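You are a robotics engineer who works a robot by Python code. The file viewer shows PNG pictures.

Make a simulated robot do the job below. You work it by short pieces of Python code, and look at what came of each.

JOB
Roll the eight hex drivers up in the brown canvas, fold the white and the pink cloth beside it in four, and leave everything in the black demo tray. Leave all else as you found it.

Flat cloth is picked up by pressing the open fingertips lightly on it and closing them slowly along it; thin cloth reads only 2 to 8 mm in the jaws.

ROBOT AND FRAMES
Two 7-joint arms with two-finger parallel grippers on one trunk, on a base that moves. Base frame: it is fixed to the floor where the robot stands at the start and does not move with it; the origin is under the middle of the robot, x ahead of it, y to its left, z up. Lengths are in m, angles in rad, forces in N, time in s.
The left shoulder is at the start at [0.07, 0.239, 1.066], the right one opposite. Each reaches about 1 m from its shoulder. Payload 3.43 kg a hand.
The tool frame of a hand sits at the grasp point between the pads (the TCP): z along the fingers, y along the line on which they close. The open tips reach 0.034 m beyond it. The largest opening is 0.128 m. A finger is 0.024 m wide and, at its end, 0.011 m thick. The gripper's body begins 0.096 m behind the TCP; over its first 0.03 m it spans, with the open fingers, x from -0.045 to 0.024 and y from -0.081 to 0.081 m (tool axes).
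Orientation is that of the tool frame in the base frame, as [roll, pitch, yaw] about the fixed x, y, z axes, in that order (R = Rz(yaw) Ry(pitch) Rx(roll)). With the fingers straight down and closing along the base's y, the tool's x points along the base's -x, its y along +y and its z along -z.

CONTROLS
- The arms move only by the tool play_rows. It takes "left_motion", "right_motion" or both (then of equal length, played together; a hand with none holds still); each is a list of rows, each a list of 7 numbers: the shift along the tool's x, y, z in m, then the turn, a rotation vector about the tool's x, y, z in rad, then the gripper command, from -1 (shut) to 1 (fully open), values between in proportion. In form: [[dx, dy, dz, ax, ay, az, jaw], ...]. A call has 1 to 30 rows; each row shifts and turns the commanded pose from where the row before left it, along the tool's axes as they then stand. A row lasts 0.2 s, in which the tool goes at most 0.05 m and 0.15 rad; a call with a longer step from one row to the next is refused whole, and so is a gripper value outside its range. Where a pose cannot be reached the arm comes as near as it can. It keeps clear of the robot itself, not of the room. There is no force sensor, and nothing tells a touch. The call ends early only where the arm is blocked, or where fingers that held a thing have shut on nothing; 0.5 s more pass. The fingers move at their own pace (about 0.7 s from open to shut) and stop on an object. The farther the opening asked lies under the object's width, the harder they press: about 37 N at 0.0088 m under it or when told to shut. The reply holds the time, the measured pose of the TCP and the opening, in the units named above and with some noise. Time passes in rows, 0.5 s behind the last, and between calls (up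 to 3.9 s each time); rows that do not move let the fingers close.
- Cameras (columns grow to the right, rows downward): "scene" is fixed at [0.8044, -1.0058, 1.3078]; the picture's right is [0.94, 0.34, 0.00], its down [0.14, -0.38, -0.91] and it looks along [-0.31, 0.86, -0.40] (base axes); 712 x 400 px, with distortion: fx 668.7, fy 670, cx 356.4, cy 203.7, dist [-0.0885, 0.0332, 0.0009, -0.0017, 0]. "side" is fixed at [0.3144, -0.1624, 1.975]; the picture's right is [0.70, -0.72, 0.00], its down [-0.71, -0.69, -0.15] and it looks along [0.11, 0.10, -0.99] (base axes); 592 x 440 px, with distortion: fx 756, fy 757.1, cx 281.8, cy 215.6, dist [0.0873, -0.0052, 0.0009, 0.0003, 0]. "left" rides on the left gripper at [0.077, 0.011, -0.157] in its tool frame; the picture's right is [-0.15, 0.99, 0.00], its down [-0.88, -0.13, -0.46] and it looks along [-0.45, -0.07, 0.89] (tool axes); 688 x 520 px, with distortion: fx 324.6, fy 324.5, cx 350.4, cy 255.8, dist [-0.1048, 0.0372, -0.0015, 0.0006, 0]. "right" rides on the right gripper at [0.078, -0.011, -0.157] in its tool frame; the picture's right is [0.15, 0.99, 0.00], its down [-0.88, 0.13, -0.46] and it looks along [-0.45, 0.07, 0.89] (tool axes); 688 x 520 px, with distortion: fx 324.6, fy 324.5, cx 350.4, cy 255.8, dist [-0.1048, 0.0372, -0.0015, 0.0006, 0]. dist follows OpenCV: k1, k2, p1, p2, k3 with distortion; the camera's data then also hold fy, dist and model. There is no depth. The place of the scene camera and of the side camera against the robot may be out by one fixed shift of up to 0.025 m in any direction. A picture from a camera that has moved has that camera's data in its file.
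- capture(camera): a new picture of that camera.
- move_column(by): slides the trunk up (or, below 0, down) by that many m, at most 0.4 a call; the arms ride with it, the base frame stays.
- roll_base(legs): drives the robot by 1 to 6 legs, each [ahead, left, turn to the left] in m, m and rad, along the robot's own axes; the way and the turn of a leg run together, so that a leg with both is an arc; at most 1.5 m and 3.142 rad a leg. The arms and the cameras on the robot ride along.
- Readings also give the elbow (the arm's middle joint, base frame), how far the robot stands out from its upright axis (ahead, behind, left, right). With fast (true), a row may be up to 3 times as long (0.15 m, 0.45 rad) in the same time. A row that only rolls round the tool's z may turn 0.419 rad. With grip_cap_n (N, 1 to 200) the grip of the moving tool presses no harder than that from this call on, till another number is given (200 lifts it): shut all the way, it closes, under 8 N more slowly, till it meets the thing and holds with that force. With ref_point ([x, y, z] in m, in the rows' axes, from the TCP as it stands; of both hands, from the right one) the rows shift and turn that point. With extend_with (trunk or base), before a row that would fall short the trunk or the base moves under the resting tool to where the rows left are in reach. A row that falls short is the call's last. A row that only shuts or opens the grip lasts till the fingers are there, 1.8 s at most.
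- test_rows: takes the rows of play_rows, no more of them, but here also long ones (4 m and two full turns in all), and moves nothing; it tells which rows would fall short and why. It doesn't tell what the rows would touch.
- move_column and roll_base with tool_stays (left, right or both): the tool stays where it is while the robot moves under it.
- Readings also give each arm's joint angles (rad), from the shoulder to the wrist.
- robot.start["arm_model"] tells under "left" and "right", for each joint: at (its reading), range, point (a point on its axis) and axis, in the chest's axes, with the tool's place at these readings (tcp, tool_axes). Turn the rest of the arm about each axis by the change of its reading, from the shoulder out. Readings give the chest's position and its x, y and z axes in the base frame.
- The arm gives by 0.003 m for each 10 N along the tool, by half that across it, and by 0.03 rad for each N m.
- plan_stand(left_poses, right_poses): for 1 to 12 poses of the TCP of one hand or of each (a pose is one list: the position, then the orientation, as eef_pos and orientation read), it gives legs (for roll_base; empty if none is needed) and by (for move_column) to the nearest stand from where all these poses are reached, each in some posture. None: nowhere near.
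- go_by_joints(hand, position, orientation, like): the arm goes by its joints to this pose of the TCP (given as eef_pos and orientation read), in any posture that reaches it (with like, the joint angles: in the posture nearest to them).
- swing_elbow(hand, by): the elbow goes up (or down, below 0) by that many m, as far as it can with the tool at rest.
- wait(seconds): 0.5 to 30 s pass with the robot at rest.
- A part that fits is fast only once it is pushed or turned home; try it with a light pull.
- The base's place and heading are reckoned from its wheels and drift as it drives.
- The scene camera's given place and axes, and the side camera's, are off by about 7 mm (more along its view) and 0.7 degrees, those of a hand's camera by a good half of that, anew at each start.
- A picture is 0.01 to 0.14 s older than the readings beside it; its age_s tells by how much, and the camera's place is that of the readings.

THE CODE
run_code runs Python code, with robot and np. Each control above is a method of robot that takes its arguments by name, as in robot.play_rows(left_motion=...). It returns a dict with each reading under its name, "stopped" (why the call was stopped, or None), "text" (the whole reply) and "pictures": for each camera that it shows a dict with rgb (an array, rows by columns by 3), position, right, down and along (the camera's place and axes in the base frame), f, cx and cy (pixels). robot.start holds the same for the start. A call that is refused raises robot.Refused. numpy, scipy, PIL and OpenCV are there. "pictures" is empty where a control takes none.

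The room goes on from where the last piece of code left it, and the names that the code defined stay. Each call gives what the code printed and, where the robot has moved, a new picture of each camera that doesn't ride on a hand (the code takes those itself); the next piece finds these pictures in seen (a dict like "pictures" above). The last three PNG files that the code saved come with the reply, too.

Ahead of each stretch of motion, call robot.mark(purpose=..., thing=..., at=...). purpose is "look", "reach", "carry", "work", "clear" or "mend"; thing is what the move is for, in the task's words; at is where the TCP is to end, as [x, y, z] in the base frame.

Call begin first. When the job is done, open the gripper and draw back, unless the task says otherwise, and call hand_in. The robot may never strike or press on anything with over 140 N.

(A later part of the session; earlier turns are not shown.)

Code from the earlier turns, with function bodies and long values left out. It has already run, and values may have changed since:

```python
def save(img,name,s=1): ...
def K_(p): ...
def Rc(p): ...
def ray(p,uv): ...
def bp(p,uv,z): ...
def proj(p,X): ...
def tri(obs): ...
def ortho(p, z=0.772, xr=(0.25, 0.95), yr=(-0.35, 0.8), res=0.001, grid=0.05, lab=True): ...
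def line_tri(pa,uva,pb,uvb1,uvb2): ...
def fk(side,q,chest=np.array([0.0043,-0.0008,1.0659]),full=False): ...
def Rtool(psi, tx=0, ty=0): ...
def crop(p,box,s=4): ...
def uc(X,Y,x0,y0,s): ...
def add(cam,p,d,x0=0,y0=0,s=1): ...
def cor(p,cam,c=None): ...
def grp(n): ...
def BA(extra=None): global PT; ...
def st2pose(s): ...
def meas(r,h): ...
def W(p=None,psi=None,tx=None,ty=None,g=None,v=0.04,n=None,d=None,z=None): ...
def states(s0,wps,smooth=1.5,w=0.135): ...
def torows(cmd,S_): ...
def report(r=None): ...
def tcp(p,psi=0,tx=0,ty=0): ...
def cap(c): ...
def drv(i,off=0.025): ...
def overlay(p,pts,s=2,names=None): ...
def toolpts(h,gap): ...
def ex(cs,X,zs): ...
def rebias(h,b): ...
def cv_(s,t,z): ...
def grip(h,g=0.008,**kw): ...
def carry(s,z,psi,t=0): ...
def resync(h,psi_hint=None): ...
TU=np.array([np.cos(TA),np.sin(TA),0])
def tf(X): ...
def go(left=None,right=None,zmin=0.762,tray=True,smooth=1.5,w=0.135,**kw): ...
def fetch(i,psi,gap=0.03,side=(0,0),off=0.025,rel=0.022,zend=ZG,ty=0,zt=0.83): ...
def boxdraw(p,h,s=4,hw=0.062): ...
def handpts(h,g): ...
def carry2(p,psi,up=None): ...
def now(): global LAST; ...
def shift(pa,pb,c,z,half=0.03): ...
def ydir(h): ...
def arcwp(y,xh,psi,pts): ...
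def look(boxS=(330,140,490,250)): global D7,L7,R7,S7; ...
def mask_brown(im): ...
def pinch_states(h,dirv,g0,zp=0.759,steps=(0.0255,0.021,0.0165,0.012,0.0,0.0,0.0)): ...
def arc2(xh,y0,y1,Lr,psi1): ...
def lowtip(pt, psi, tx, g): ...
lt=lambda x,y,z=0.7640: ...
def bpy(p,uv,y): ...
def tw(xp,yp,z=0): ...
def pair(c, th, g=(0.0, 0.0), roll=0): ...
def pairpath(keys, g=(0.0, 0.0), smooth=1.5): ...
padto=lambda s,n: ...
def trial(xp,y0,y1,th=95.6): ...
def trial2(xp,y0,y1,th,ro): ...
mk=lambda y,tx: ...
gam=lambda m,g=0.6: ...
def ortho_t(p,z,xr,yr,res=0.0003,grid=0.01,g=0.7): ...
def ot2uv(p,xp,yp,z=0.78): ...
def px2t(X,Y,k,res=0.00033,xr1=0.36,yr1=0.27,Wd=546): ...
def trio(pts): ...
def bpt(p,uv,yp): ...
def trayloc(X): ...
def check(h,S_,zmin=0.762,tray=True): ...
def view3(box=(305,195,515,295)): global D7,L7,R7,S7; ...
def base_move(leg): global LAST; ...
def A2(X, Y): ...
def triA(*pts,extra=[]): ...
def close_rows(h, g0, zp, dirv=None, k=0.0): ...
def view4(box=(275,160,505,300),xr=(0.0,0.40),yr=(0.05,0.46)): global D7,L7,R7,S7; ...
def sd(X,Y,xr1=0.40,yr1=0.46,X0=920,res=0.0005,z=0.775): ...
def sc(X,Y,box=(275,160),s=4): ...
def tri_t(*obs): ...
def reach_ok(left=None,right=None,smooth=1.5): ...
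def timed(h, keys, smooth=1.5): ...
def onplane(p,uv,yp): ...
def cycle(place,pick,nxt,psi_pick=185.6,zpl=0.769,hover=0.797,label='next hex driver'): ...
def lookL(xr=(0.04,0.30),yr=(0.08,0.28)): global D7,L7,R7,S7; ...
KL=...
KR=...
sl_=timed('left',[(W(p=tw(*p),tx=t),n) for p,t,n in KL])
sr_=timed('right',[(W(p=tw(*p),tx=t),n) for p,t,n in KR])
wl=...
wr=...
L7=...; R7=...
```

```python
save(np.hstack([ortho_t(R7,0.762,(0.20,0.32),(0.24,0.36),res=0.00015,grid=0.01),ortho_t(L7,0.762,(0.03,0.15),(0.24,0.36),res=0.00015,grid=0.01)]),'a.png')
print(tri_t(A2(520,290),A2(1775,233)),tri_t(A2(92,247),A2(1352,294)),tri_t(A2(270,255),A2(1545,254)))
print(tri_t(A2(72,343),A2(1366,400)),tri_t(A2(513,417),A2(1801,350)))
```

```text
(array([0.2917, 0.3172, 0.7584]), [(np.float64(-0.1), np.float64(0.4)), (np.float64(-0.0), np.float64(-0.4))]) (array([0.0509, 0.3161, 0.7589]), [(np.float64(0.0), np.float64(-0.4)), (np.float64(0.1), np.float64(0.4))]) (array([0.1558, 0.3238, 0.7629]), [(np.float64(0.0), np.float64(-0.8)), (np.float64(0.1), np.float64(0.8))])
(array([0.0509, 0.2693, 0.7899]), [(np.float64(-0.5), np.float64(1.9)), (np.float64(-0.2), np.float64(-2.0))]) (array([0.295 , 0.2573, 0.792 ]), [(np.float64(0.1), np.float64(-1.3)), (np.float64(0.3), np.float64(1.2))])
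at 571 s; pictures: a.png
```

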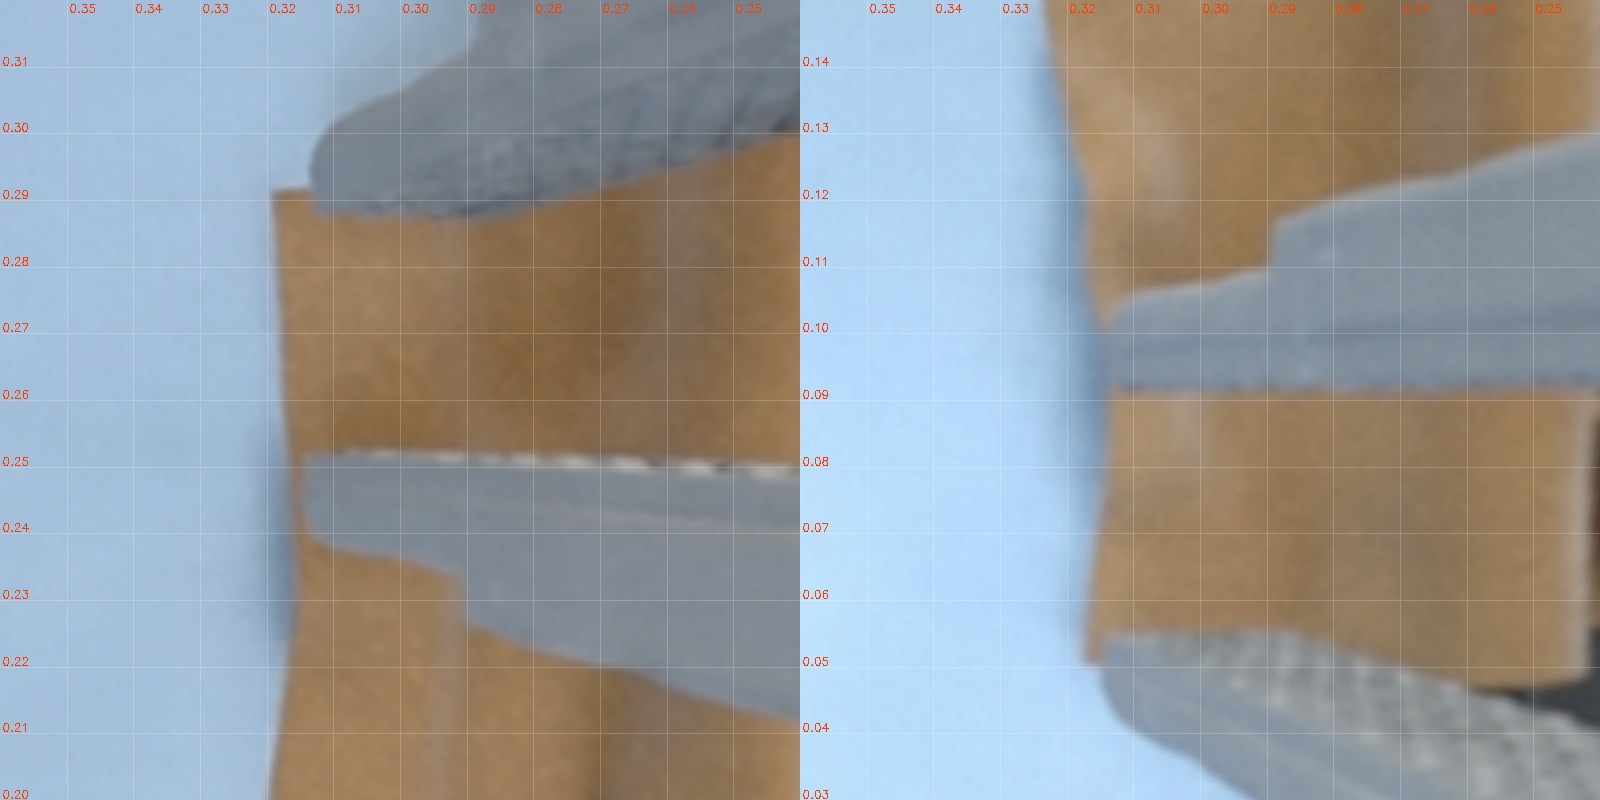

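```python
wl=[W(p=tw(0.0745,0.3145,0.78),psi=95.6,ty=0,g=0.027,v=0.012),W(z=0.768,v=0.01),W(z=0.7592,v=0.006)]
wr=[W(p=tw(0.2675,0.3175,0.78),psi=95.6,g=0.027,v=0.012),W(z=0.768,v=0.01),W(z=0.7585,v=0.006)]
if reach_ok(wl,wr):
    go(left=wl,right=wr,tray=False,zmin=0.757,smooth=1)
    sl_=close_rows('left',0.027,0.7592,dirv=TU)[:-1]; sr_=close_rows('right',0.027,0.7585,dirv=-TU)[:-1]
    if reach_ok(sl_,sr_):
        go(left=sl_,right=sr_,tray=False,zmin=0.757)
        robot.mark(purpose='work',thing='outer flap of the brown canvas',at=tcp(tw(0.2555,0.088,0.775),95.6,22,0))
        go(left=[W(p=tw(0.0865,0.312,0.785),v=0.01),W(p=tw(0.0865,0.30,0.812),v=0.015)],right=[W(p=tw(0.2555,0.314,0.785),v=0.01),W(p=tw(0.2555,0.30,0.812),v=0.015)],tray=False,zmin=0.757,smooth=1)
        R7=cap('right');L7=cap('left');S7=cap('scene');D7=cap('side')
        save(np.hstack([R7['rgb'][:400],L7['rgb'][:400]]),'a.png',1.35)
        save(gam(crop(S7,(300,180,485,290),7)),'b.png')
```

```text
6 rows
left tip [0.4104 0.063  0.7611] err mm [-1.  -0.1  1.9] rot mrad [ 0. -4. -6.] gap 0.0271 q [1.642, 0.358, -1.766, 2.028, 1.55, -1.391, 0.183]
right tip [0.6033 0.0845 0.7612] err mm [ 0.3 -0.3  2.7] rot mrad [-4. -1. -2.] gap 0.0257 q [1.559, 0.072, -1.66, 1.185, -1.553, 1.485, -0.55]
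t 572.1 chest [-0.0735, 0.0333, 1.0709] stopped None
6 rows
left tip [0.4221 0.0634 0.7611] err mm [-1.2 -0.7  1.4] rot mrad [-3. -2. -4.] gap 0.001 q [1.641, 0.361, -1.761, 1.993, 1.555, -1.389, 0.147]
right tip [0.592  0.0835 0.7613] err mm [ 0.7 -0.1  2.3] rot mrad [-3. -6. -2.] gap 0.002 q [1.56, 0.091, -1.662, 1.248, -1.562, 1.48, -0.504]
t 574.0 chest [-0.0736, 0.0332, 1.0705] stopped None
6 rows
left tip [0.4237 0.0499 0.8098] err mm [-1.   0.2 -2.2] rot mrad [-2. -4. -4.] gap 0.0007 q [1.721, 0.333, -1.716, 1.977, 1.656, -1.428, 0.147]
right tip [0.593  0.0656 0.8114] err mm [ 0.1 -0.6 -0.6] rot mrad [-3. -2. -2.] gap 0.0017 q [1.627, 0.134, -1.625, 1.29, -1.511, 1.541, -0.51]
t 575.6 chest [-0.0723, 0.033, 1.0694] stopped None
at 576 s; pictures: scene, side, a.png, b.png
```

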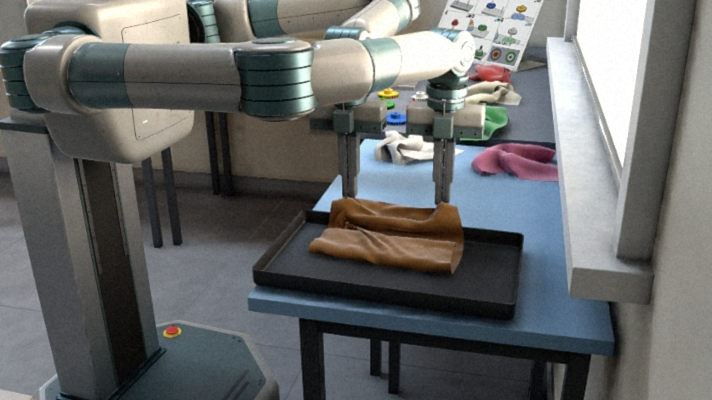

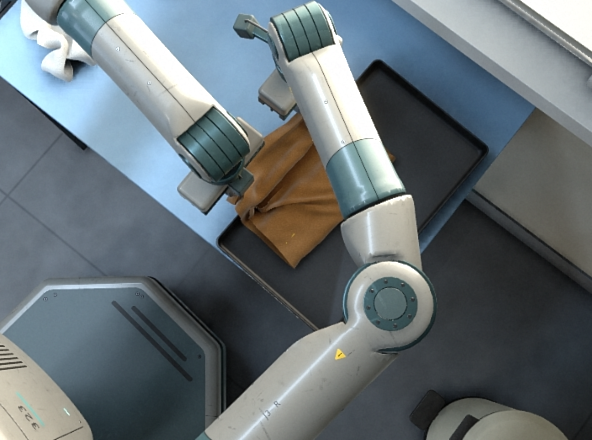

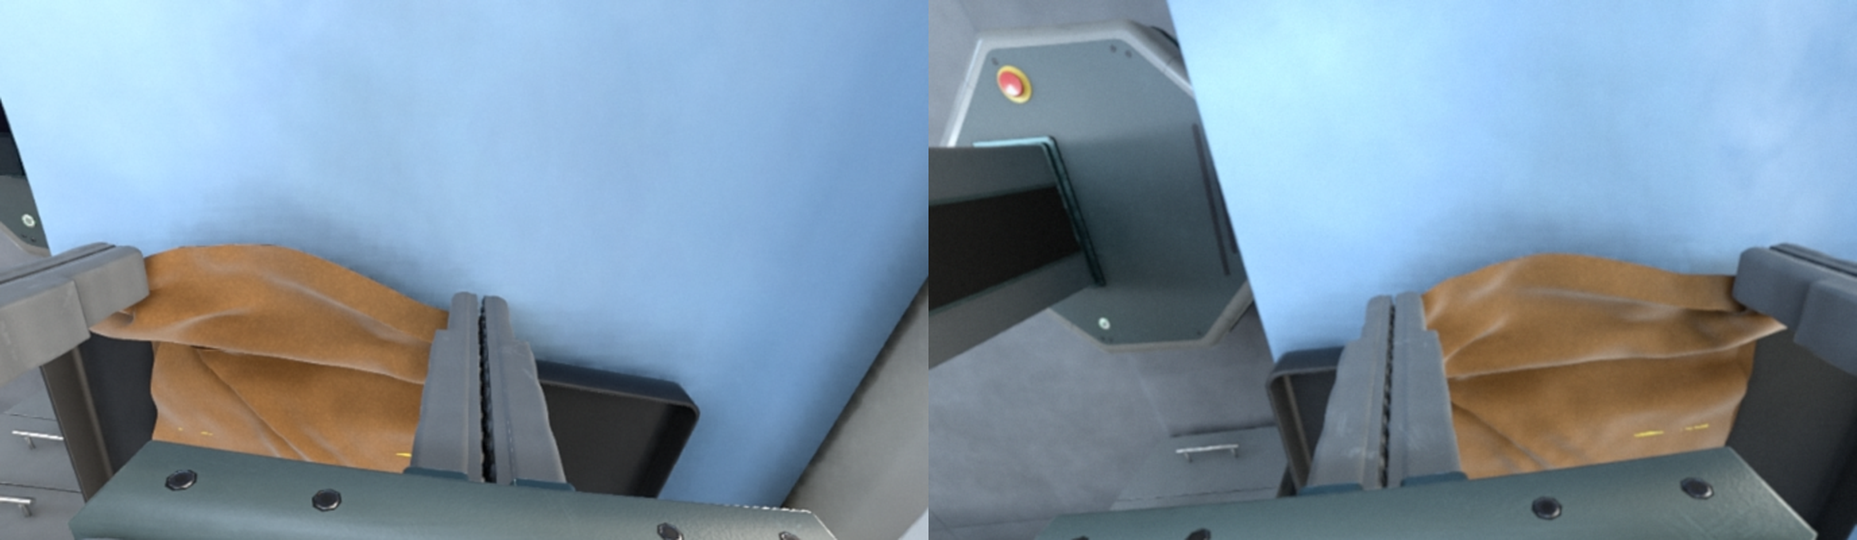

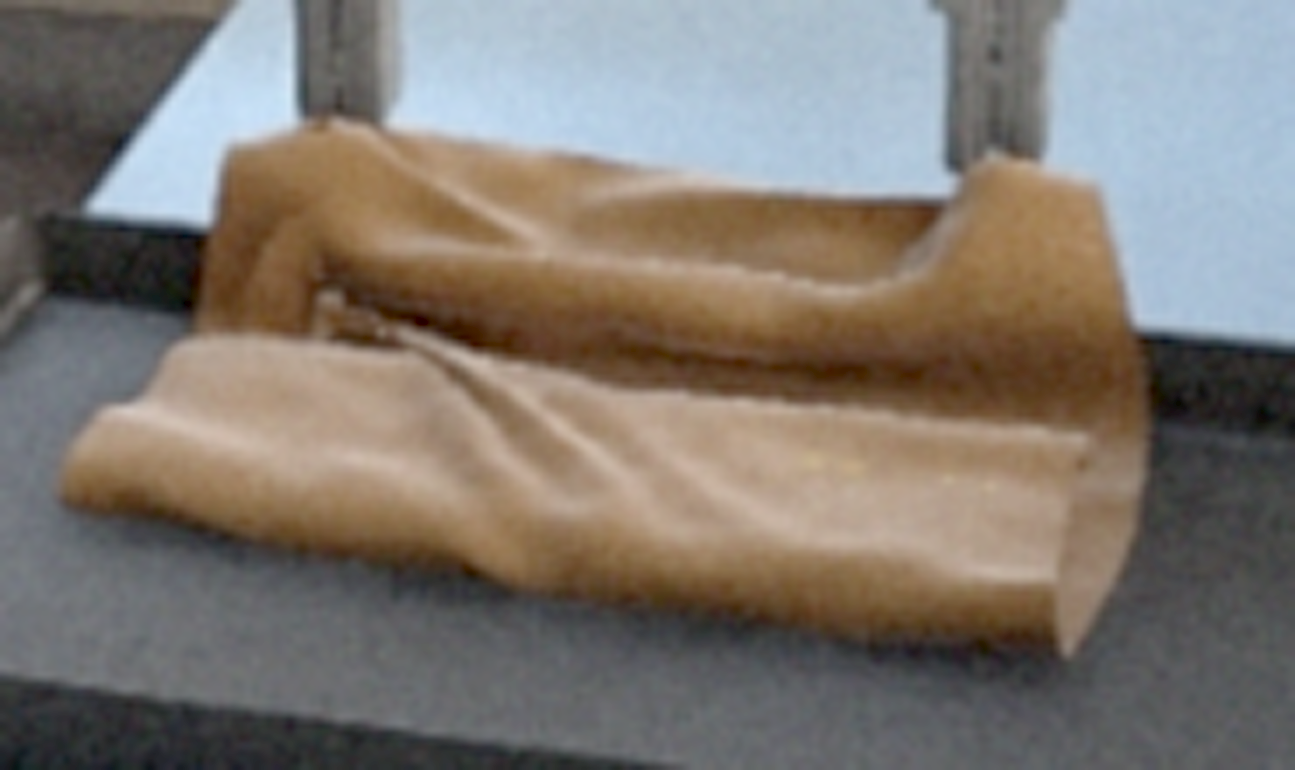

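```python
KL=[((0.084,0.288,0.850),4,2.3),((0.083,0.25,0.876),9,2.3),((0.083,0.20,0.877),14,2.3),((0.083,0.155,0.852),19,2.3),((0.083,0.125,0.812),22,2.6)]
KR=[((0.258,0.286,0.856),4,2.3),((0.259,0.244,0.884),9,2.3),((0.259,0.19,0.885),14,2.3),((0.259,0.142,0.857),19,2.3),((0.259,0.108,0.812),22,2.6)]
sl_=timed('left',[(W(p=tw(*p),tx=t),n) for p,t,n in KL]); sr_=timed('right',[(W(p=tw(*p),tx=t),n) for p,t,n in KR])
fl=np.vstack([sl_,[np.r_[tw(0.083,0.098,0.775),95.6,22,0,0]]]); fr=np.vstack([sr_,[np.r_[tw(0.259,0.083,0.775),95.6,22,0,0]]])
if reach_ok(fl,fr):
    go(left=sl_,right=sr_,tray=False,zmin=0.7605)
    R7=cap('right');L7=cap('left');S7=cap('scene');D7=cap('side')
    save(np.hstack([R7['rgb'][:400],L7['rgb'][:400]]),'a.png',1.35)
    save(np.hstack([gam(crop(S7,(290,185,475,295),6))[:650],ortho_t(D7,0.78,(0.03,0.315),(0.03,0.31),res=0.000438,grid=0.02)[:650]]),'b.png')
```

```text
14 rows
left tip [ 0.4378 -0.1246  0.8103] err mm [-0.5  0.2 -1.6] rot mrad [-5. -3. -5.] gap 0.0007 q [1.737, -0.33, -1.805, 1.239, 1.791, -1.731, 0.042]
right tip [ 0.6152 -0.1249  0.8114] err mm [ 0.2 -0.2 -0.5] rot mrad [-7.  0.  0.] gap 0.0017 q [1.491, 0.658, -1.449, 1.461, -1.381, 1.367, -0.887]
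t 580.0 chest [-0.0724, 0.0307, 1.0707] stopped None
at 580 s; pictures: scene, side, a.png, b.png
```

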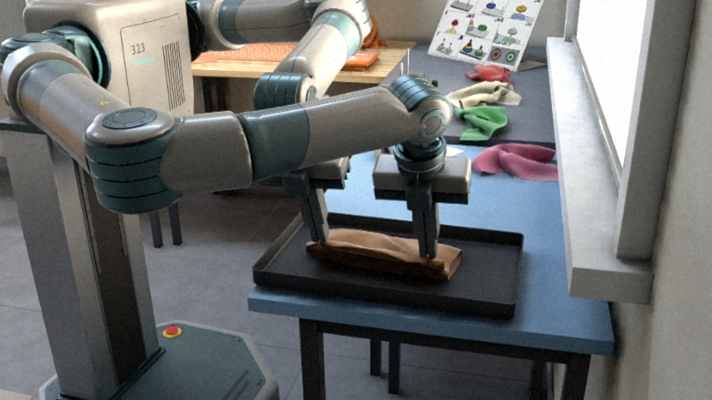

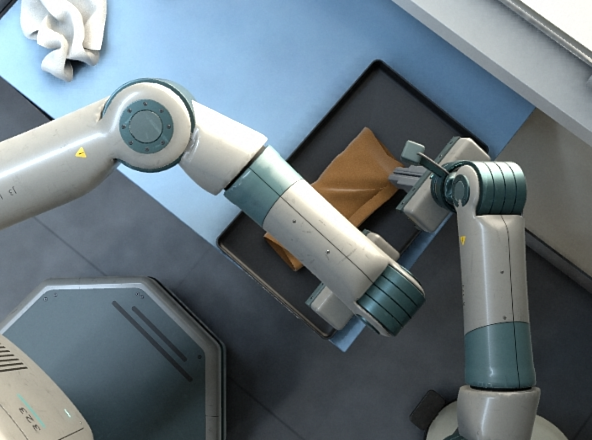

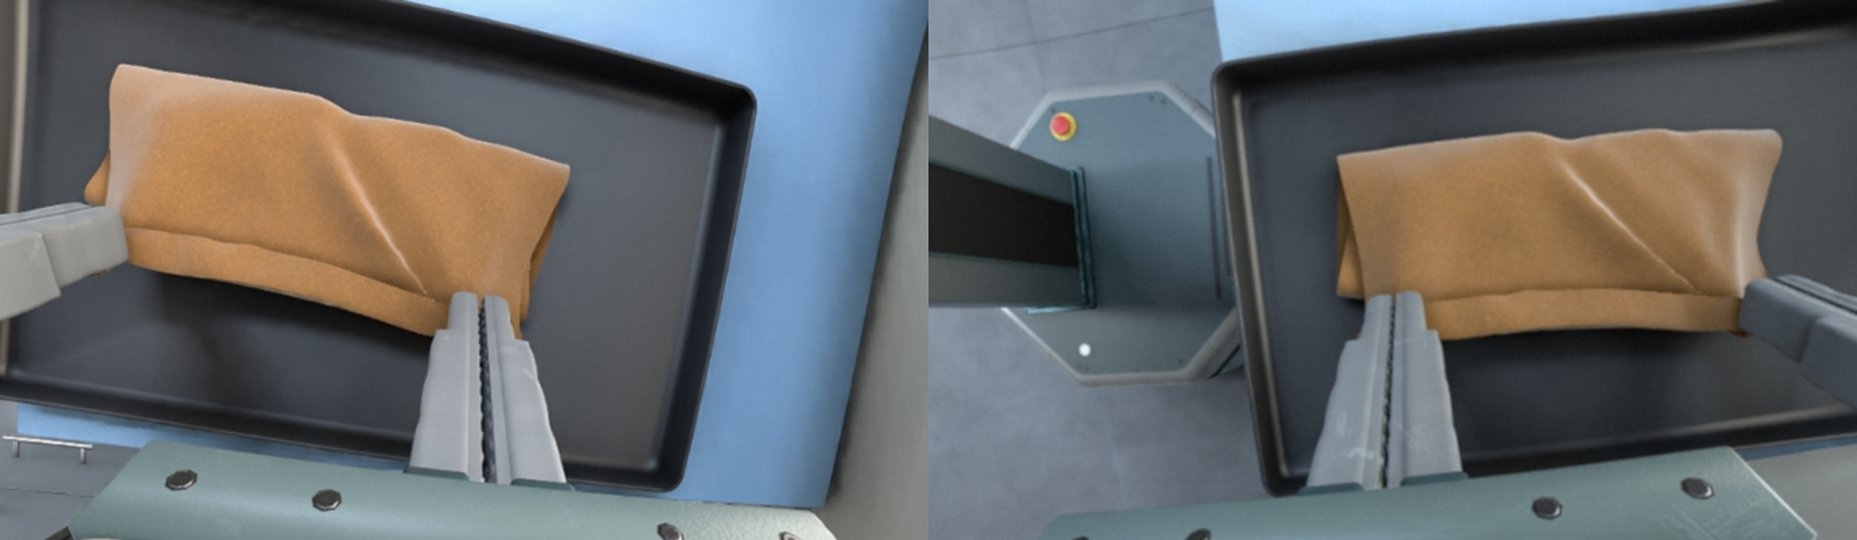

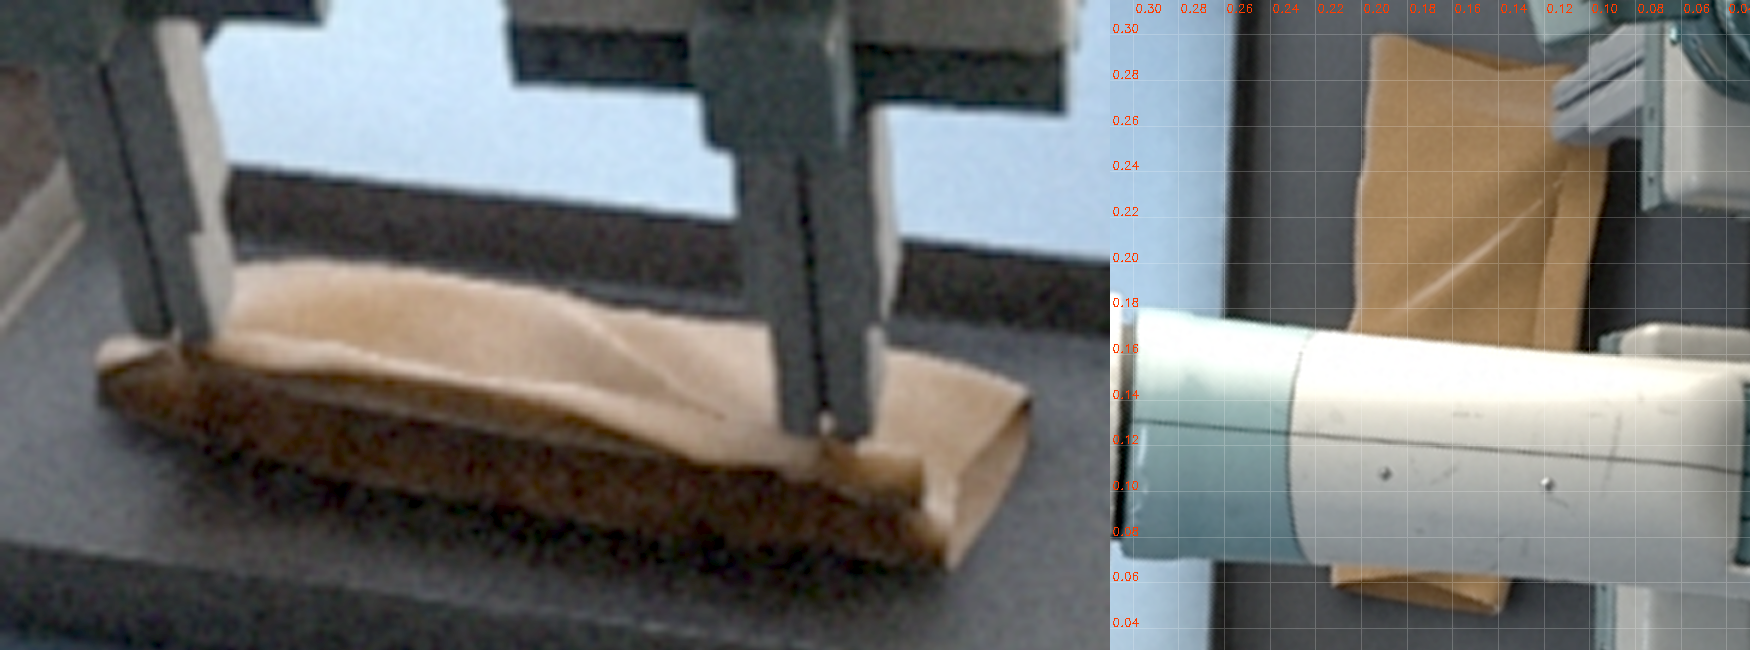

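```python
wl=[W(p=tw(0.083,0.112,0.797),tx=26,n=2.5),W(p=tw(0.083,0.102,0.785),tx=28,n=2.5)]
wr=[W(p=tw(0.259,0.095,0.797),tx=26,n=2.5),W(p=tw(0.259,0.085,0.785),tx=28,n=2.5)]
if reach_ok(wl+[W(p=tw(0.083,0.07,0.775),tx=20)],wr+[W(p=tw(0.259,0.06,0.775),tx=20)]):
    go(left=wl,right=wr,tray=False,zmin=0.7605,smooth=1)
    R7=cap('right');L7=cap('left');S7=cap('scene');D7=cap('side')
    save(np.hstack([R7['rgb'][:400],L7['rgb'][:400]]),'a.png',1.35)
    save(np.hstack([gam(crop(S7,(290,195,475,305),6))[:650],ortho_t(D7,0.78,(0.03,0.315),(0.03,0.31),res=0.000438,grid=0.02)[:650]]),'b.png')
```

```text
8 rows left hand would fall short: row 5, 6 (row 5: joint 2, 6 at its end (1 is at the shoulder); short by 0.006 m and 0.017 rad; no clear posture reaches the last pose from here; it does with the base 0.0 m ahead and -0.1 to the left; it does with the tool turned by [-0.175, -0.192, -0.07] rad about the base axes; with extend_with the robot looks for a place from which the rows are in reach)
at 580 s; pictures: scene, side
```

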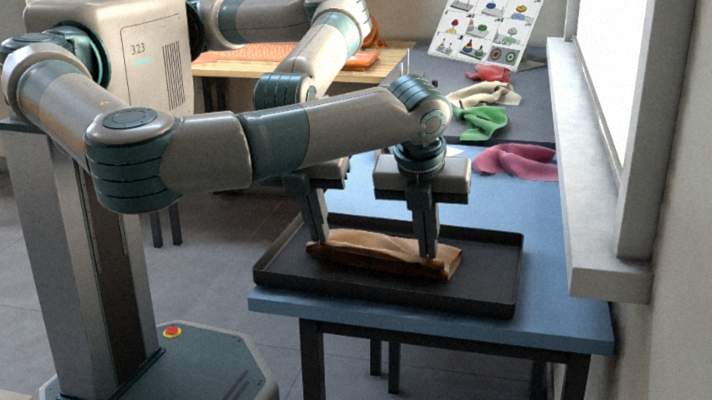

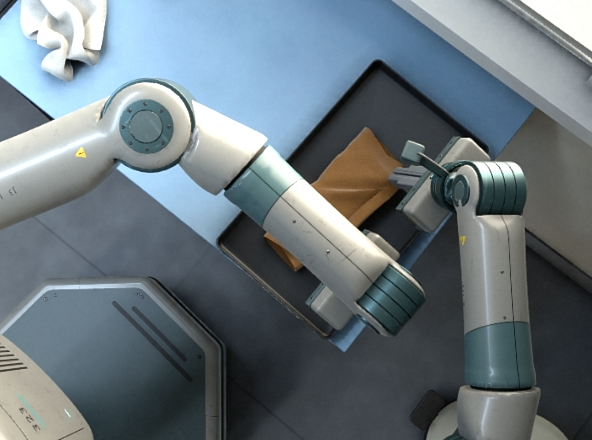

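```python
wl=[W(p=tw(0.083,0.112,0.797),tx=21,n=2.5),W(p=tw(0.083,0.102,0.785),tx=20,n=2.5)]
wr=[W(p=tw(0.259,0.095,0.797),tx=22,n=2.5),W(p=tw(0.259,0.085,0.785),tx=22,n=2.5)]
if reach_ok(wl+[W(p=tw(0.083,0.07,0.775),tx=10)],wr+[W(p=tw(0.259,0.06,0.775),tx=10)]):
    go(left=wl,right=wr,tray=False,zmin=0.7605,smooth=1)
    R7=cap('right');L7=cap('left');S7=cap('scene');D7=cap('side')
    save(np.hstack([R7['rgb'][:400],L7['rgb'][:400]]),'a.png',1.35)
    save(np.hstack([gam(crop(S7,(290,195,475,305),6))[:650],ortho_t(D7,0.78,(0.03,0.315),(0.03,0.31),res=0.000438,grid=0.02)[:650]]),'b.png')
```

```text
6 rows
left tip [ 0.44   -0.1469  0.7835] err mm [-0.5  0.6 -1.5] rot mrad [ 2.  1. -4.] gap 0.0007 q [1.684, -0.374, -1.819, 1.162, 1.756, -1.698, 0.019]
right tip [ 0.6171 -0.1478  0.7853] err mm [-0.2 -0.2  0.4] rot mrad [-7.  0.  0.] gap 0.0017 q [1.452, 0.688, -1.452, 1.443, -1.393, 1.344, -0.942]
t 581.6 chest [-0.0725, 0.0305, 1.0707] stopped None
at 582 s; pictures: scene, side, a.png, b.png
```

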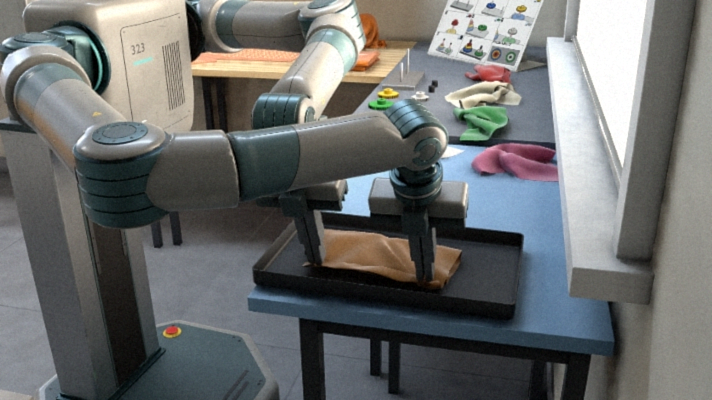

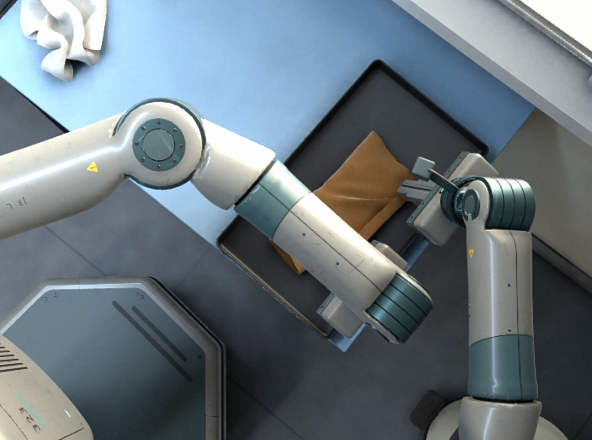

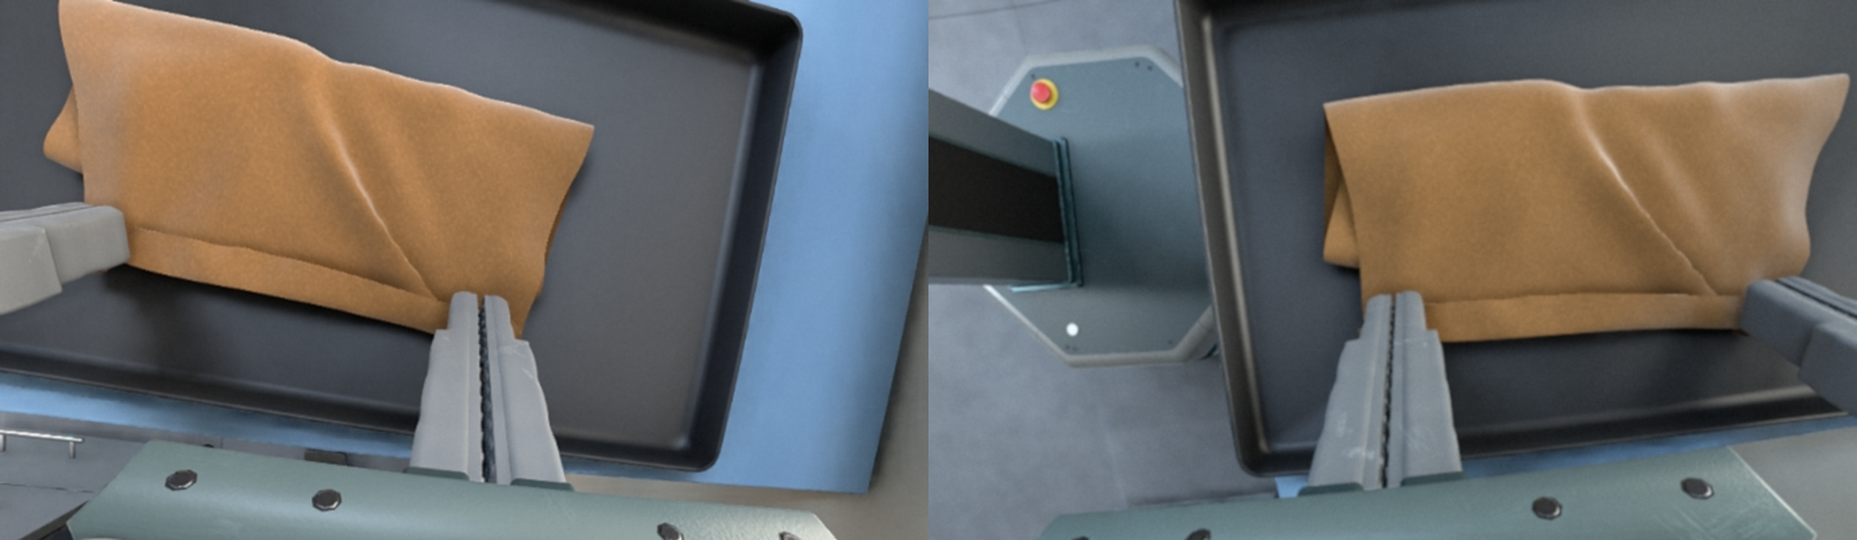

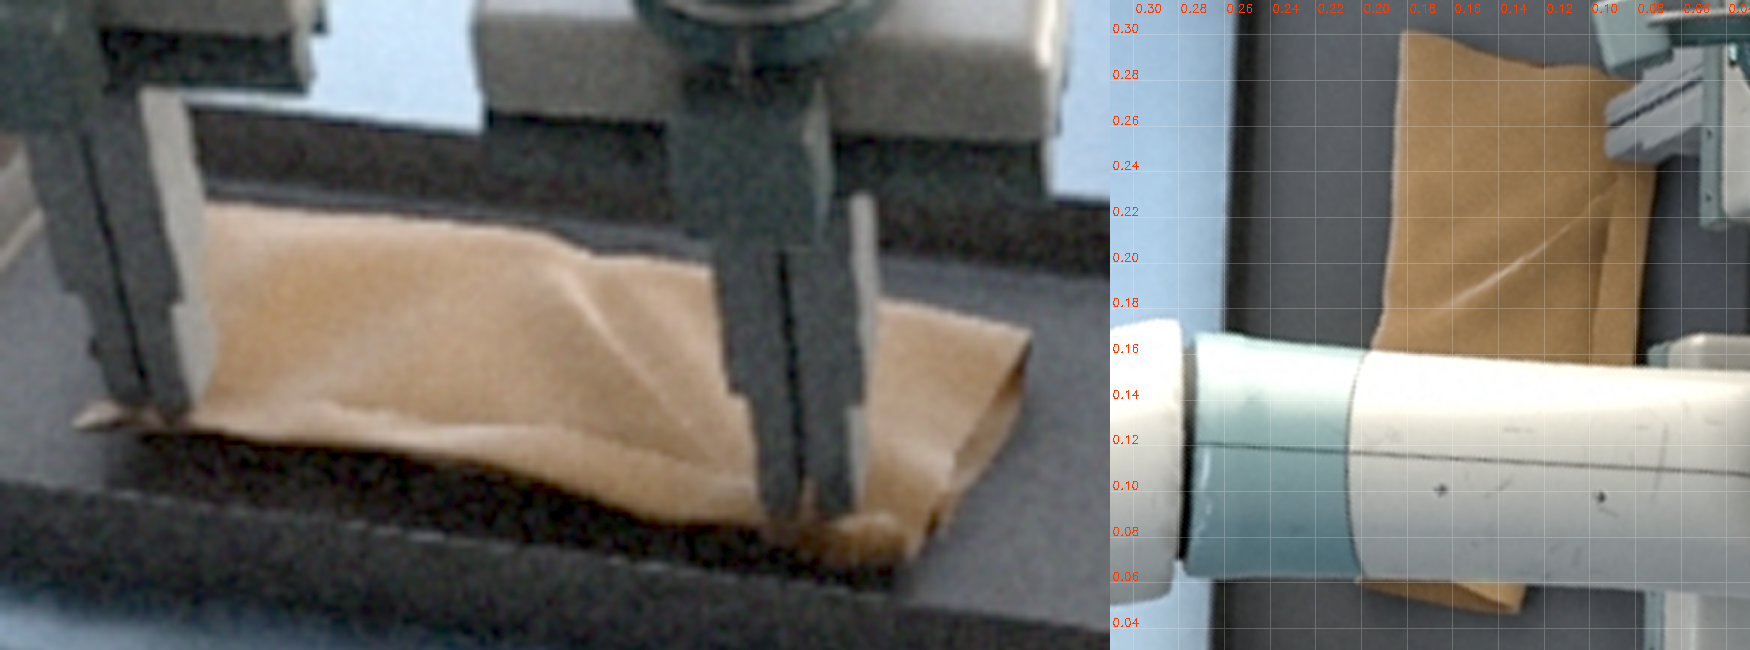

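```python
robot.mark(purpose='clear',thing='outer flap of the brown canvas',at=tcp(tw(0.259,0.055,0.82),95.6,5,0))
wl=[W(p=tw(0.083,0.101,0.781),g=0.014,n=2),W(p=tw(0.083,0.090,0.772),tx=15,n=2.5),W(p=tw(0.083,0.062,0.7685),tx=6,n=3.5),W(p=tw(0.083,0.06,0.79),tx=4,n=2),W(p=tw(0.08,0.07,0.83),tx=0,n=2)]
wr=[W(p=tw(0.259,0.084,0.78),g=0.014,n=2),W(p=tw(0.259,0.074,0.771),tx=15,n=2.5),W(p=tw(0.259,0.048,0.7675),tx=6,n=3.5),W(p=tw(0.259,0.047,0.79),tx=4,n=2),W(p=tw(0.262,0.06,0.83),tx=0,n=2)]
if reach_ok(wl,wr):
    go(left=wl,right=wr,tray=False,zmin=0.7605,smooth=1)
    R7=cap('right');L7=cap('left');S7=cap('scene');D7=cap('side')
    save(np.hstack([R7['rgb'][:400],L7['rgb'][:400]]),'a.png',1.35)
    save(np.hstack([gam(crop(S7,(290,195,475,305),6))[:650],ortho_t(D7,0.78,(0.03,0.315),(0.03,0.31),res=0.000438,grid=0.02)[:650]]),'b.png')
```

```text
13 rows
left tip [ 0.4394 -0.1796  0.8284] err mm [-1.2  0.  -1.6] rot mrad [ 4. -1. -4.] gap 0.0139 q [1.712, -0.202, -1.669, 1.389, 1.724, -1.475, 0.094]
right tip [ 0.6221 -0.1726  0.83  ] err mm [-0.5 -0.7  0. ] rot mrad [-0.  2. -1.] gap 0.0139 q [1.627, 0.564, -1.585, 1.422, -1.529, 1.593, -0.805]
t 585.5 chest [-0.0722, 0.0309, 1.0733] stopped None
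at 585 s; pictures: scene, side, a.png, b.png
```

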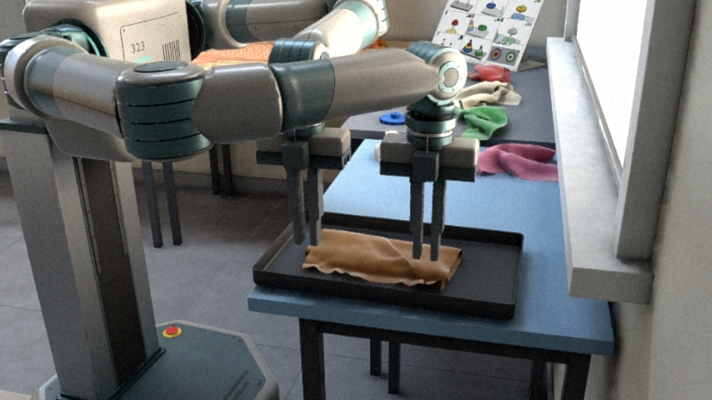

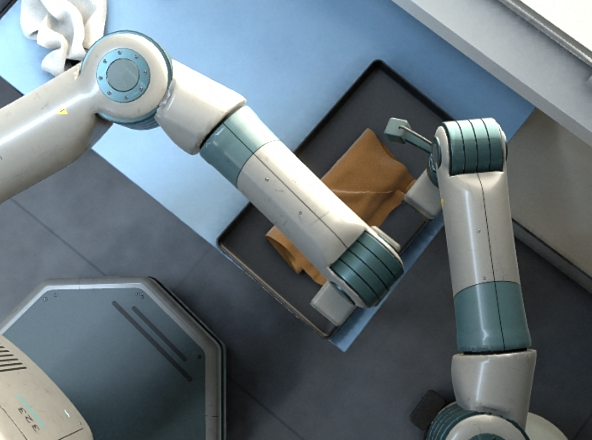

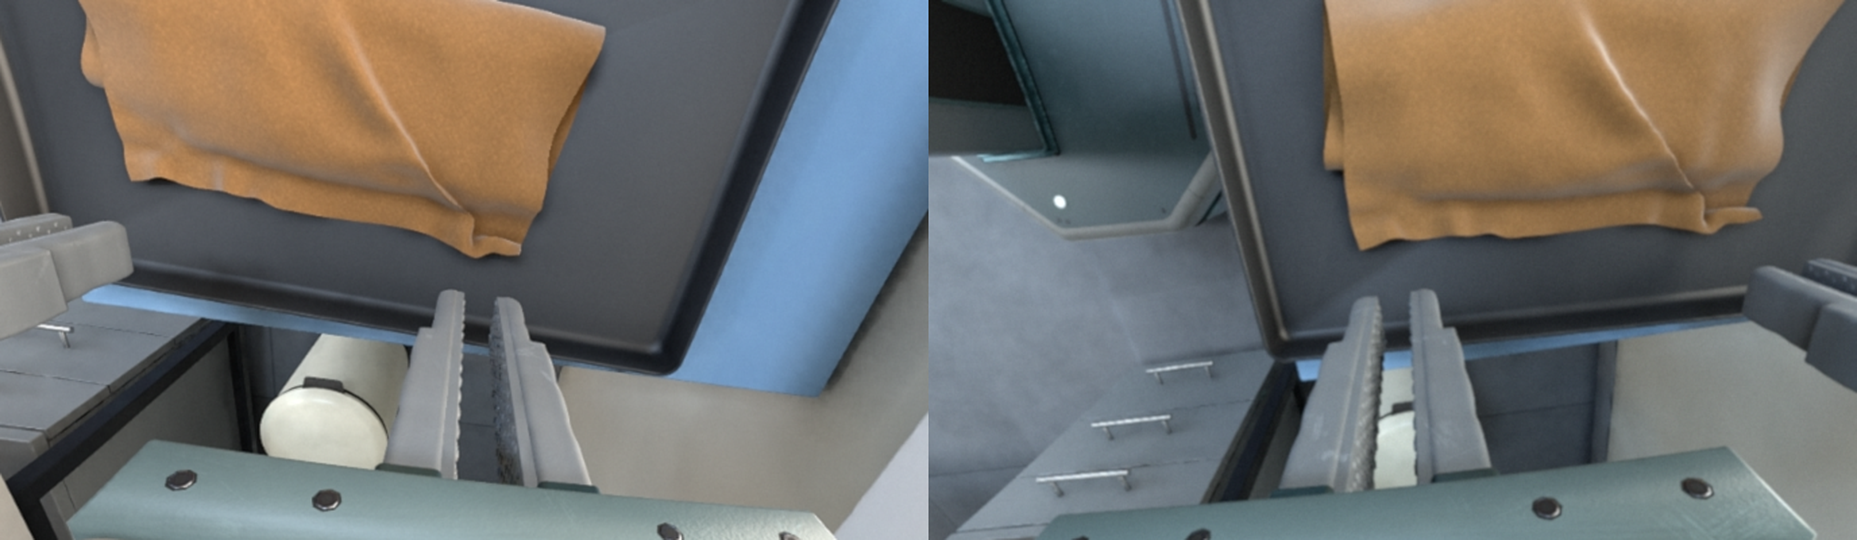

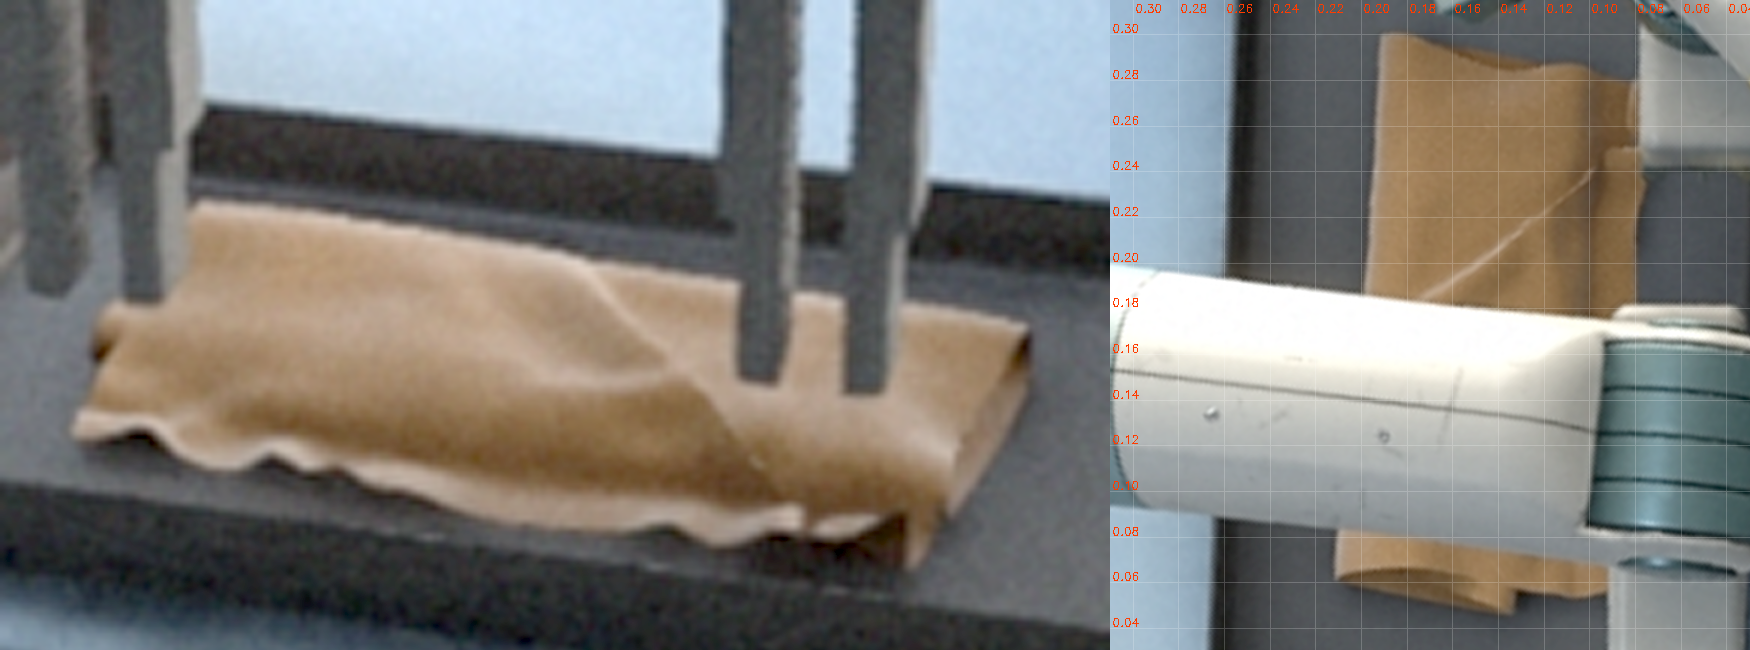

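```python
wl=[W(p=tw(0.092,0.067,0.79),psi=92.6,g=0.04,v=0.025),W(z=0.772,v=0.012),W(z=0.767,v=0.006)]
wr=[W(p=tw(0.256,0.049,0.79),psi=92.6,g=0.04,v=0.025),W(z=0.772,v=0.012),W(z=0.766,v=0.006)]
wl2=[W(p=tw(0.094,0.122,0.767),v=0.008)]; wr2=[W(p=tw(0.258,0.108,0.766),v=0.008)]
if reach_ok(wl+wl2,wr+wr2):
    robot.mark(purpose='work',thing='canvas roll',at=tcp(tw(0.26,0.147,0.766),92.6))
    go(left=wl,right=wr,tray=False,zmin=0.7605,smooth=1,quiet=True)
    go(left=wl2,right=wr2,tray=False,zmin=0.7605,smooth=1)
    R7=cap('right');L7=cap('left');S7=cap('scene');D7=cap('side')
    save(np.hstack([R7['rgb'][:400],L7['rgb'][:400]]),'a.png',1.35)
    save(np.hstack([gam(crop(S7,(290,195,475,305),6))[:650],ortho_t(D7,0.78,(0.03,0.315),(0.03,0.31),res=0.000438,grid=0.02)[:650]]),'b.png')
```

```text
9 rows
left tip [ 0.4491 -0.1264  0.7653] err mm [-0.4  0.3 -1.7] rot mrad [-2. -2.  2.] gap 0.0399 q [1.616, -0.079, -1.723, 1.52, 1.618, -1.415, 0.065]
right tip [ 0.6138 -0.1251  0.7655] err mm [-0.1 -0.7 -0.5] rot mrad [ 2.  4. -0.] gap 0.0399 q [1.534, 0.492, -1.604, 1.435, -1.595, 1.517, -0.667]
t 589.3 chest [-0.0721, 0.0314, 1.0733] stopped None
at 589 s; pictures: scene, side, a.png, b.png
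```

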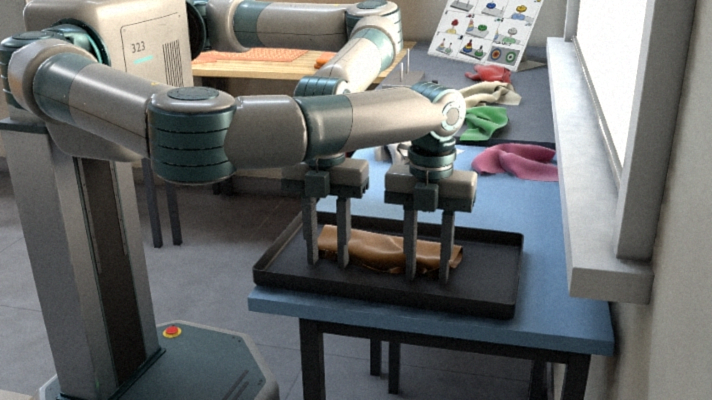

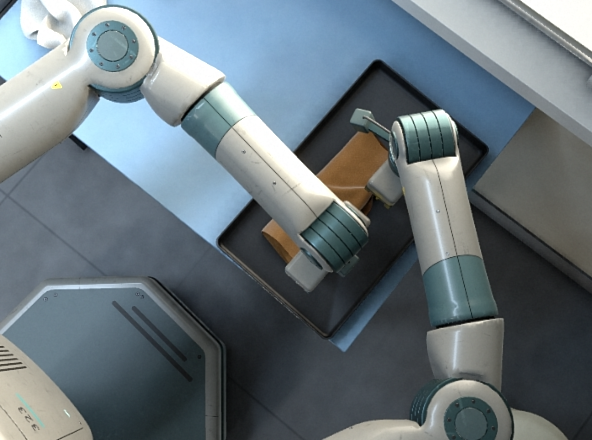

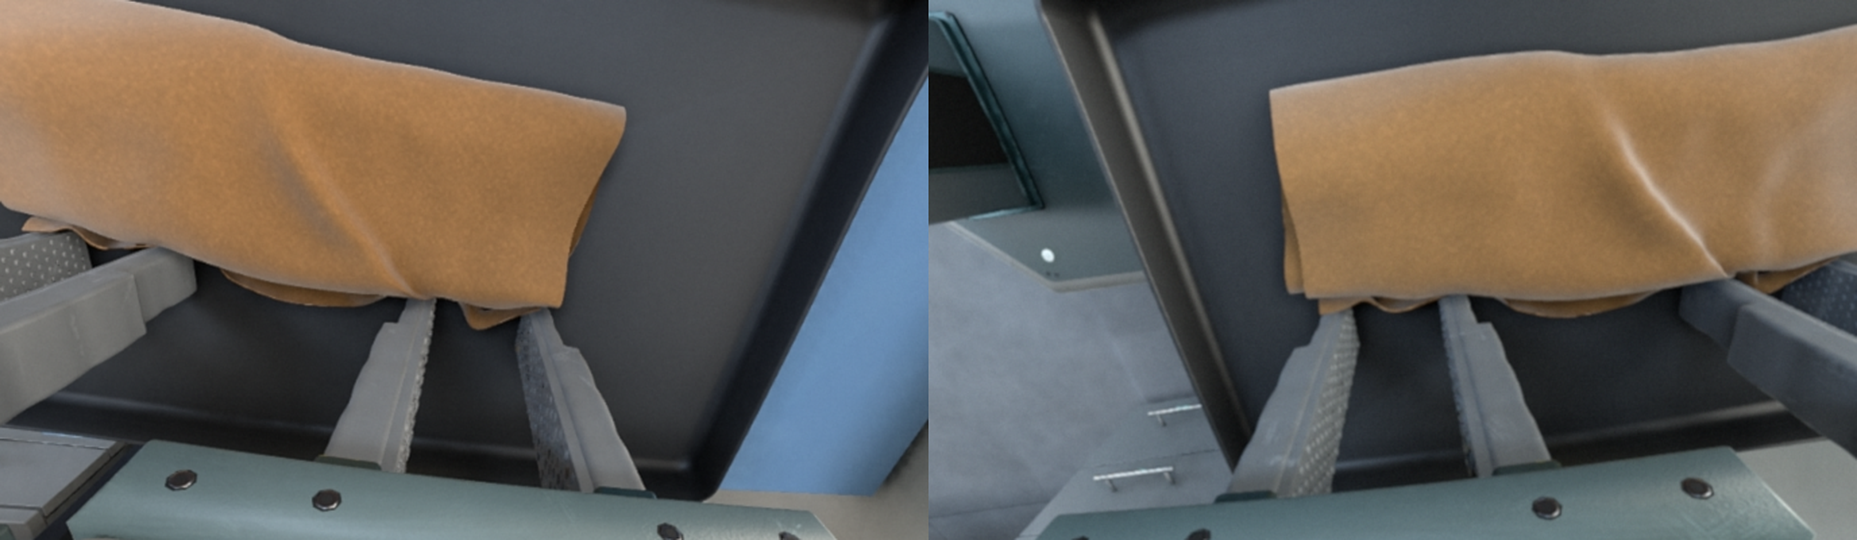

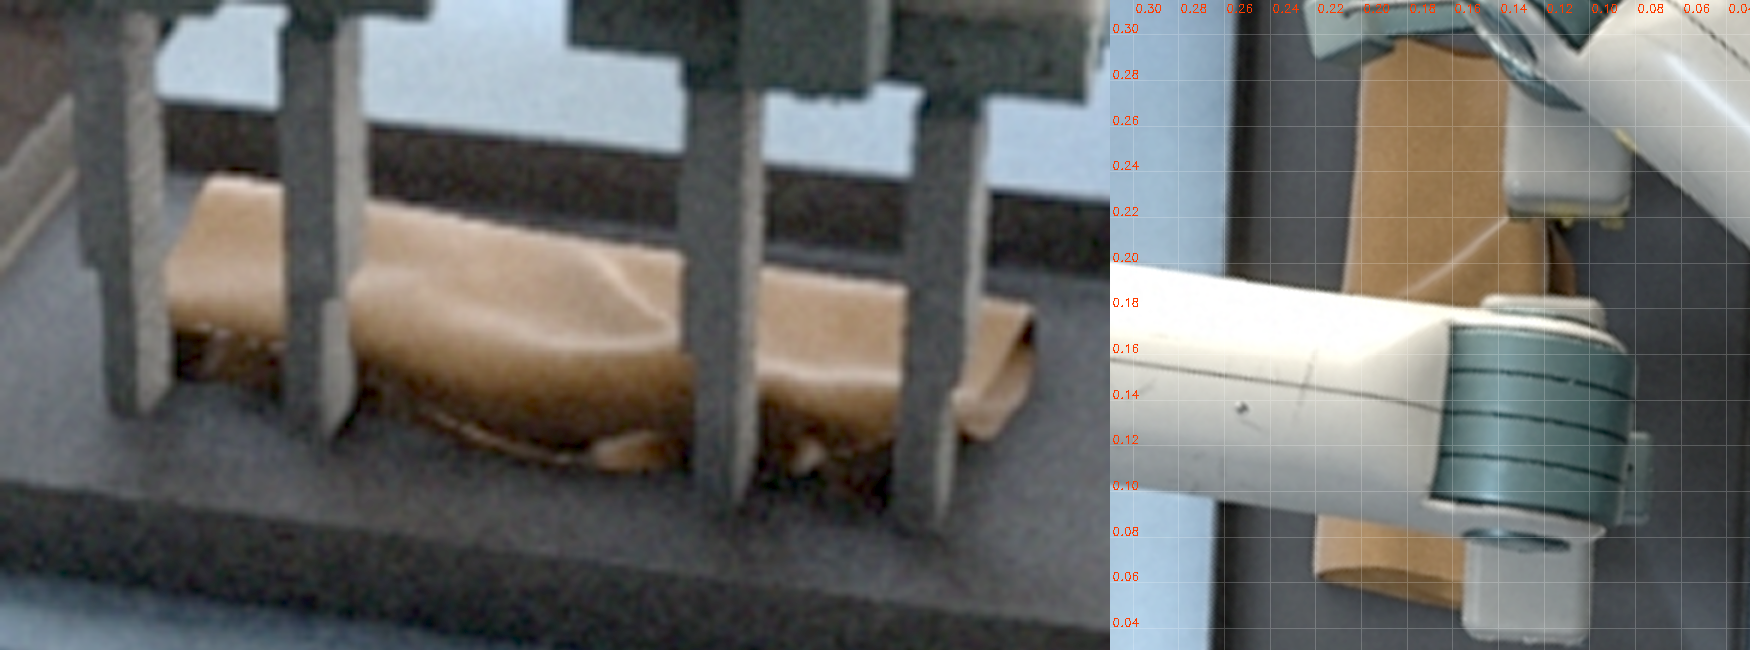

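```python
go(left=[W(p=tw(0.096,0.155,0.7672),v=0.008)],right=[W(p=tw(0.260,0.146,0.766),v=0.008)],tray=False,zmin=0.7605,smooth=1)
R7=cap('right');L7=cap('left');S7=cap('scene');D7=cap('side')
save(np.hstack([R7['rgb'][:400],L7['rgb'][:400]]),'a.png',1.35)
save(np.hstack([gam(crop(S7,(290,195,475,305),6))[:650],ortho_t(D7,0.788,(-0.03,0.43),(-0.02,0.30),res=0.0007,grid=0.02)[:650]]),'b.png')
```

```text
6 rows
left tip [ 0.4481 -0.0933  0.7653] err mm [-0.2  0.4 -1.9] rot mrad [-2. -2.  4.] gap 0.0399 q [1.635, -0.003, -1.74, 1.611, 1.623, -1.398, 0.077]
right tip [ 0.6122 -0.0873  0.7655] err mm [-0.  -0.9 -0.5] rot mrad [ 2.  4. -0.] gap 0.0399 q [1.536, 0.424, -1.6, 1.415, -1.595, 1.522, -0.62]
t 591.0 chest [-0.0721, 0.0316, 1.0714] stopped None
at 591 s; pictures: scene, side, a.png, b.png
```

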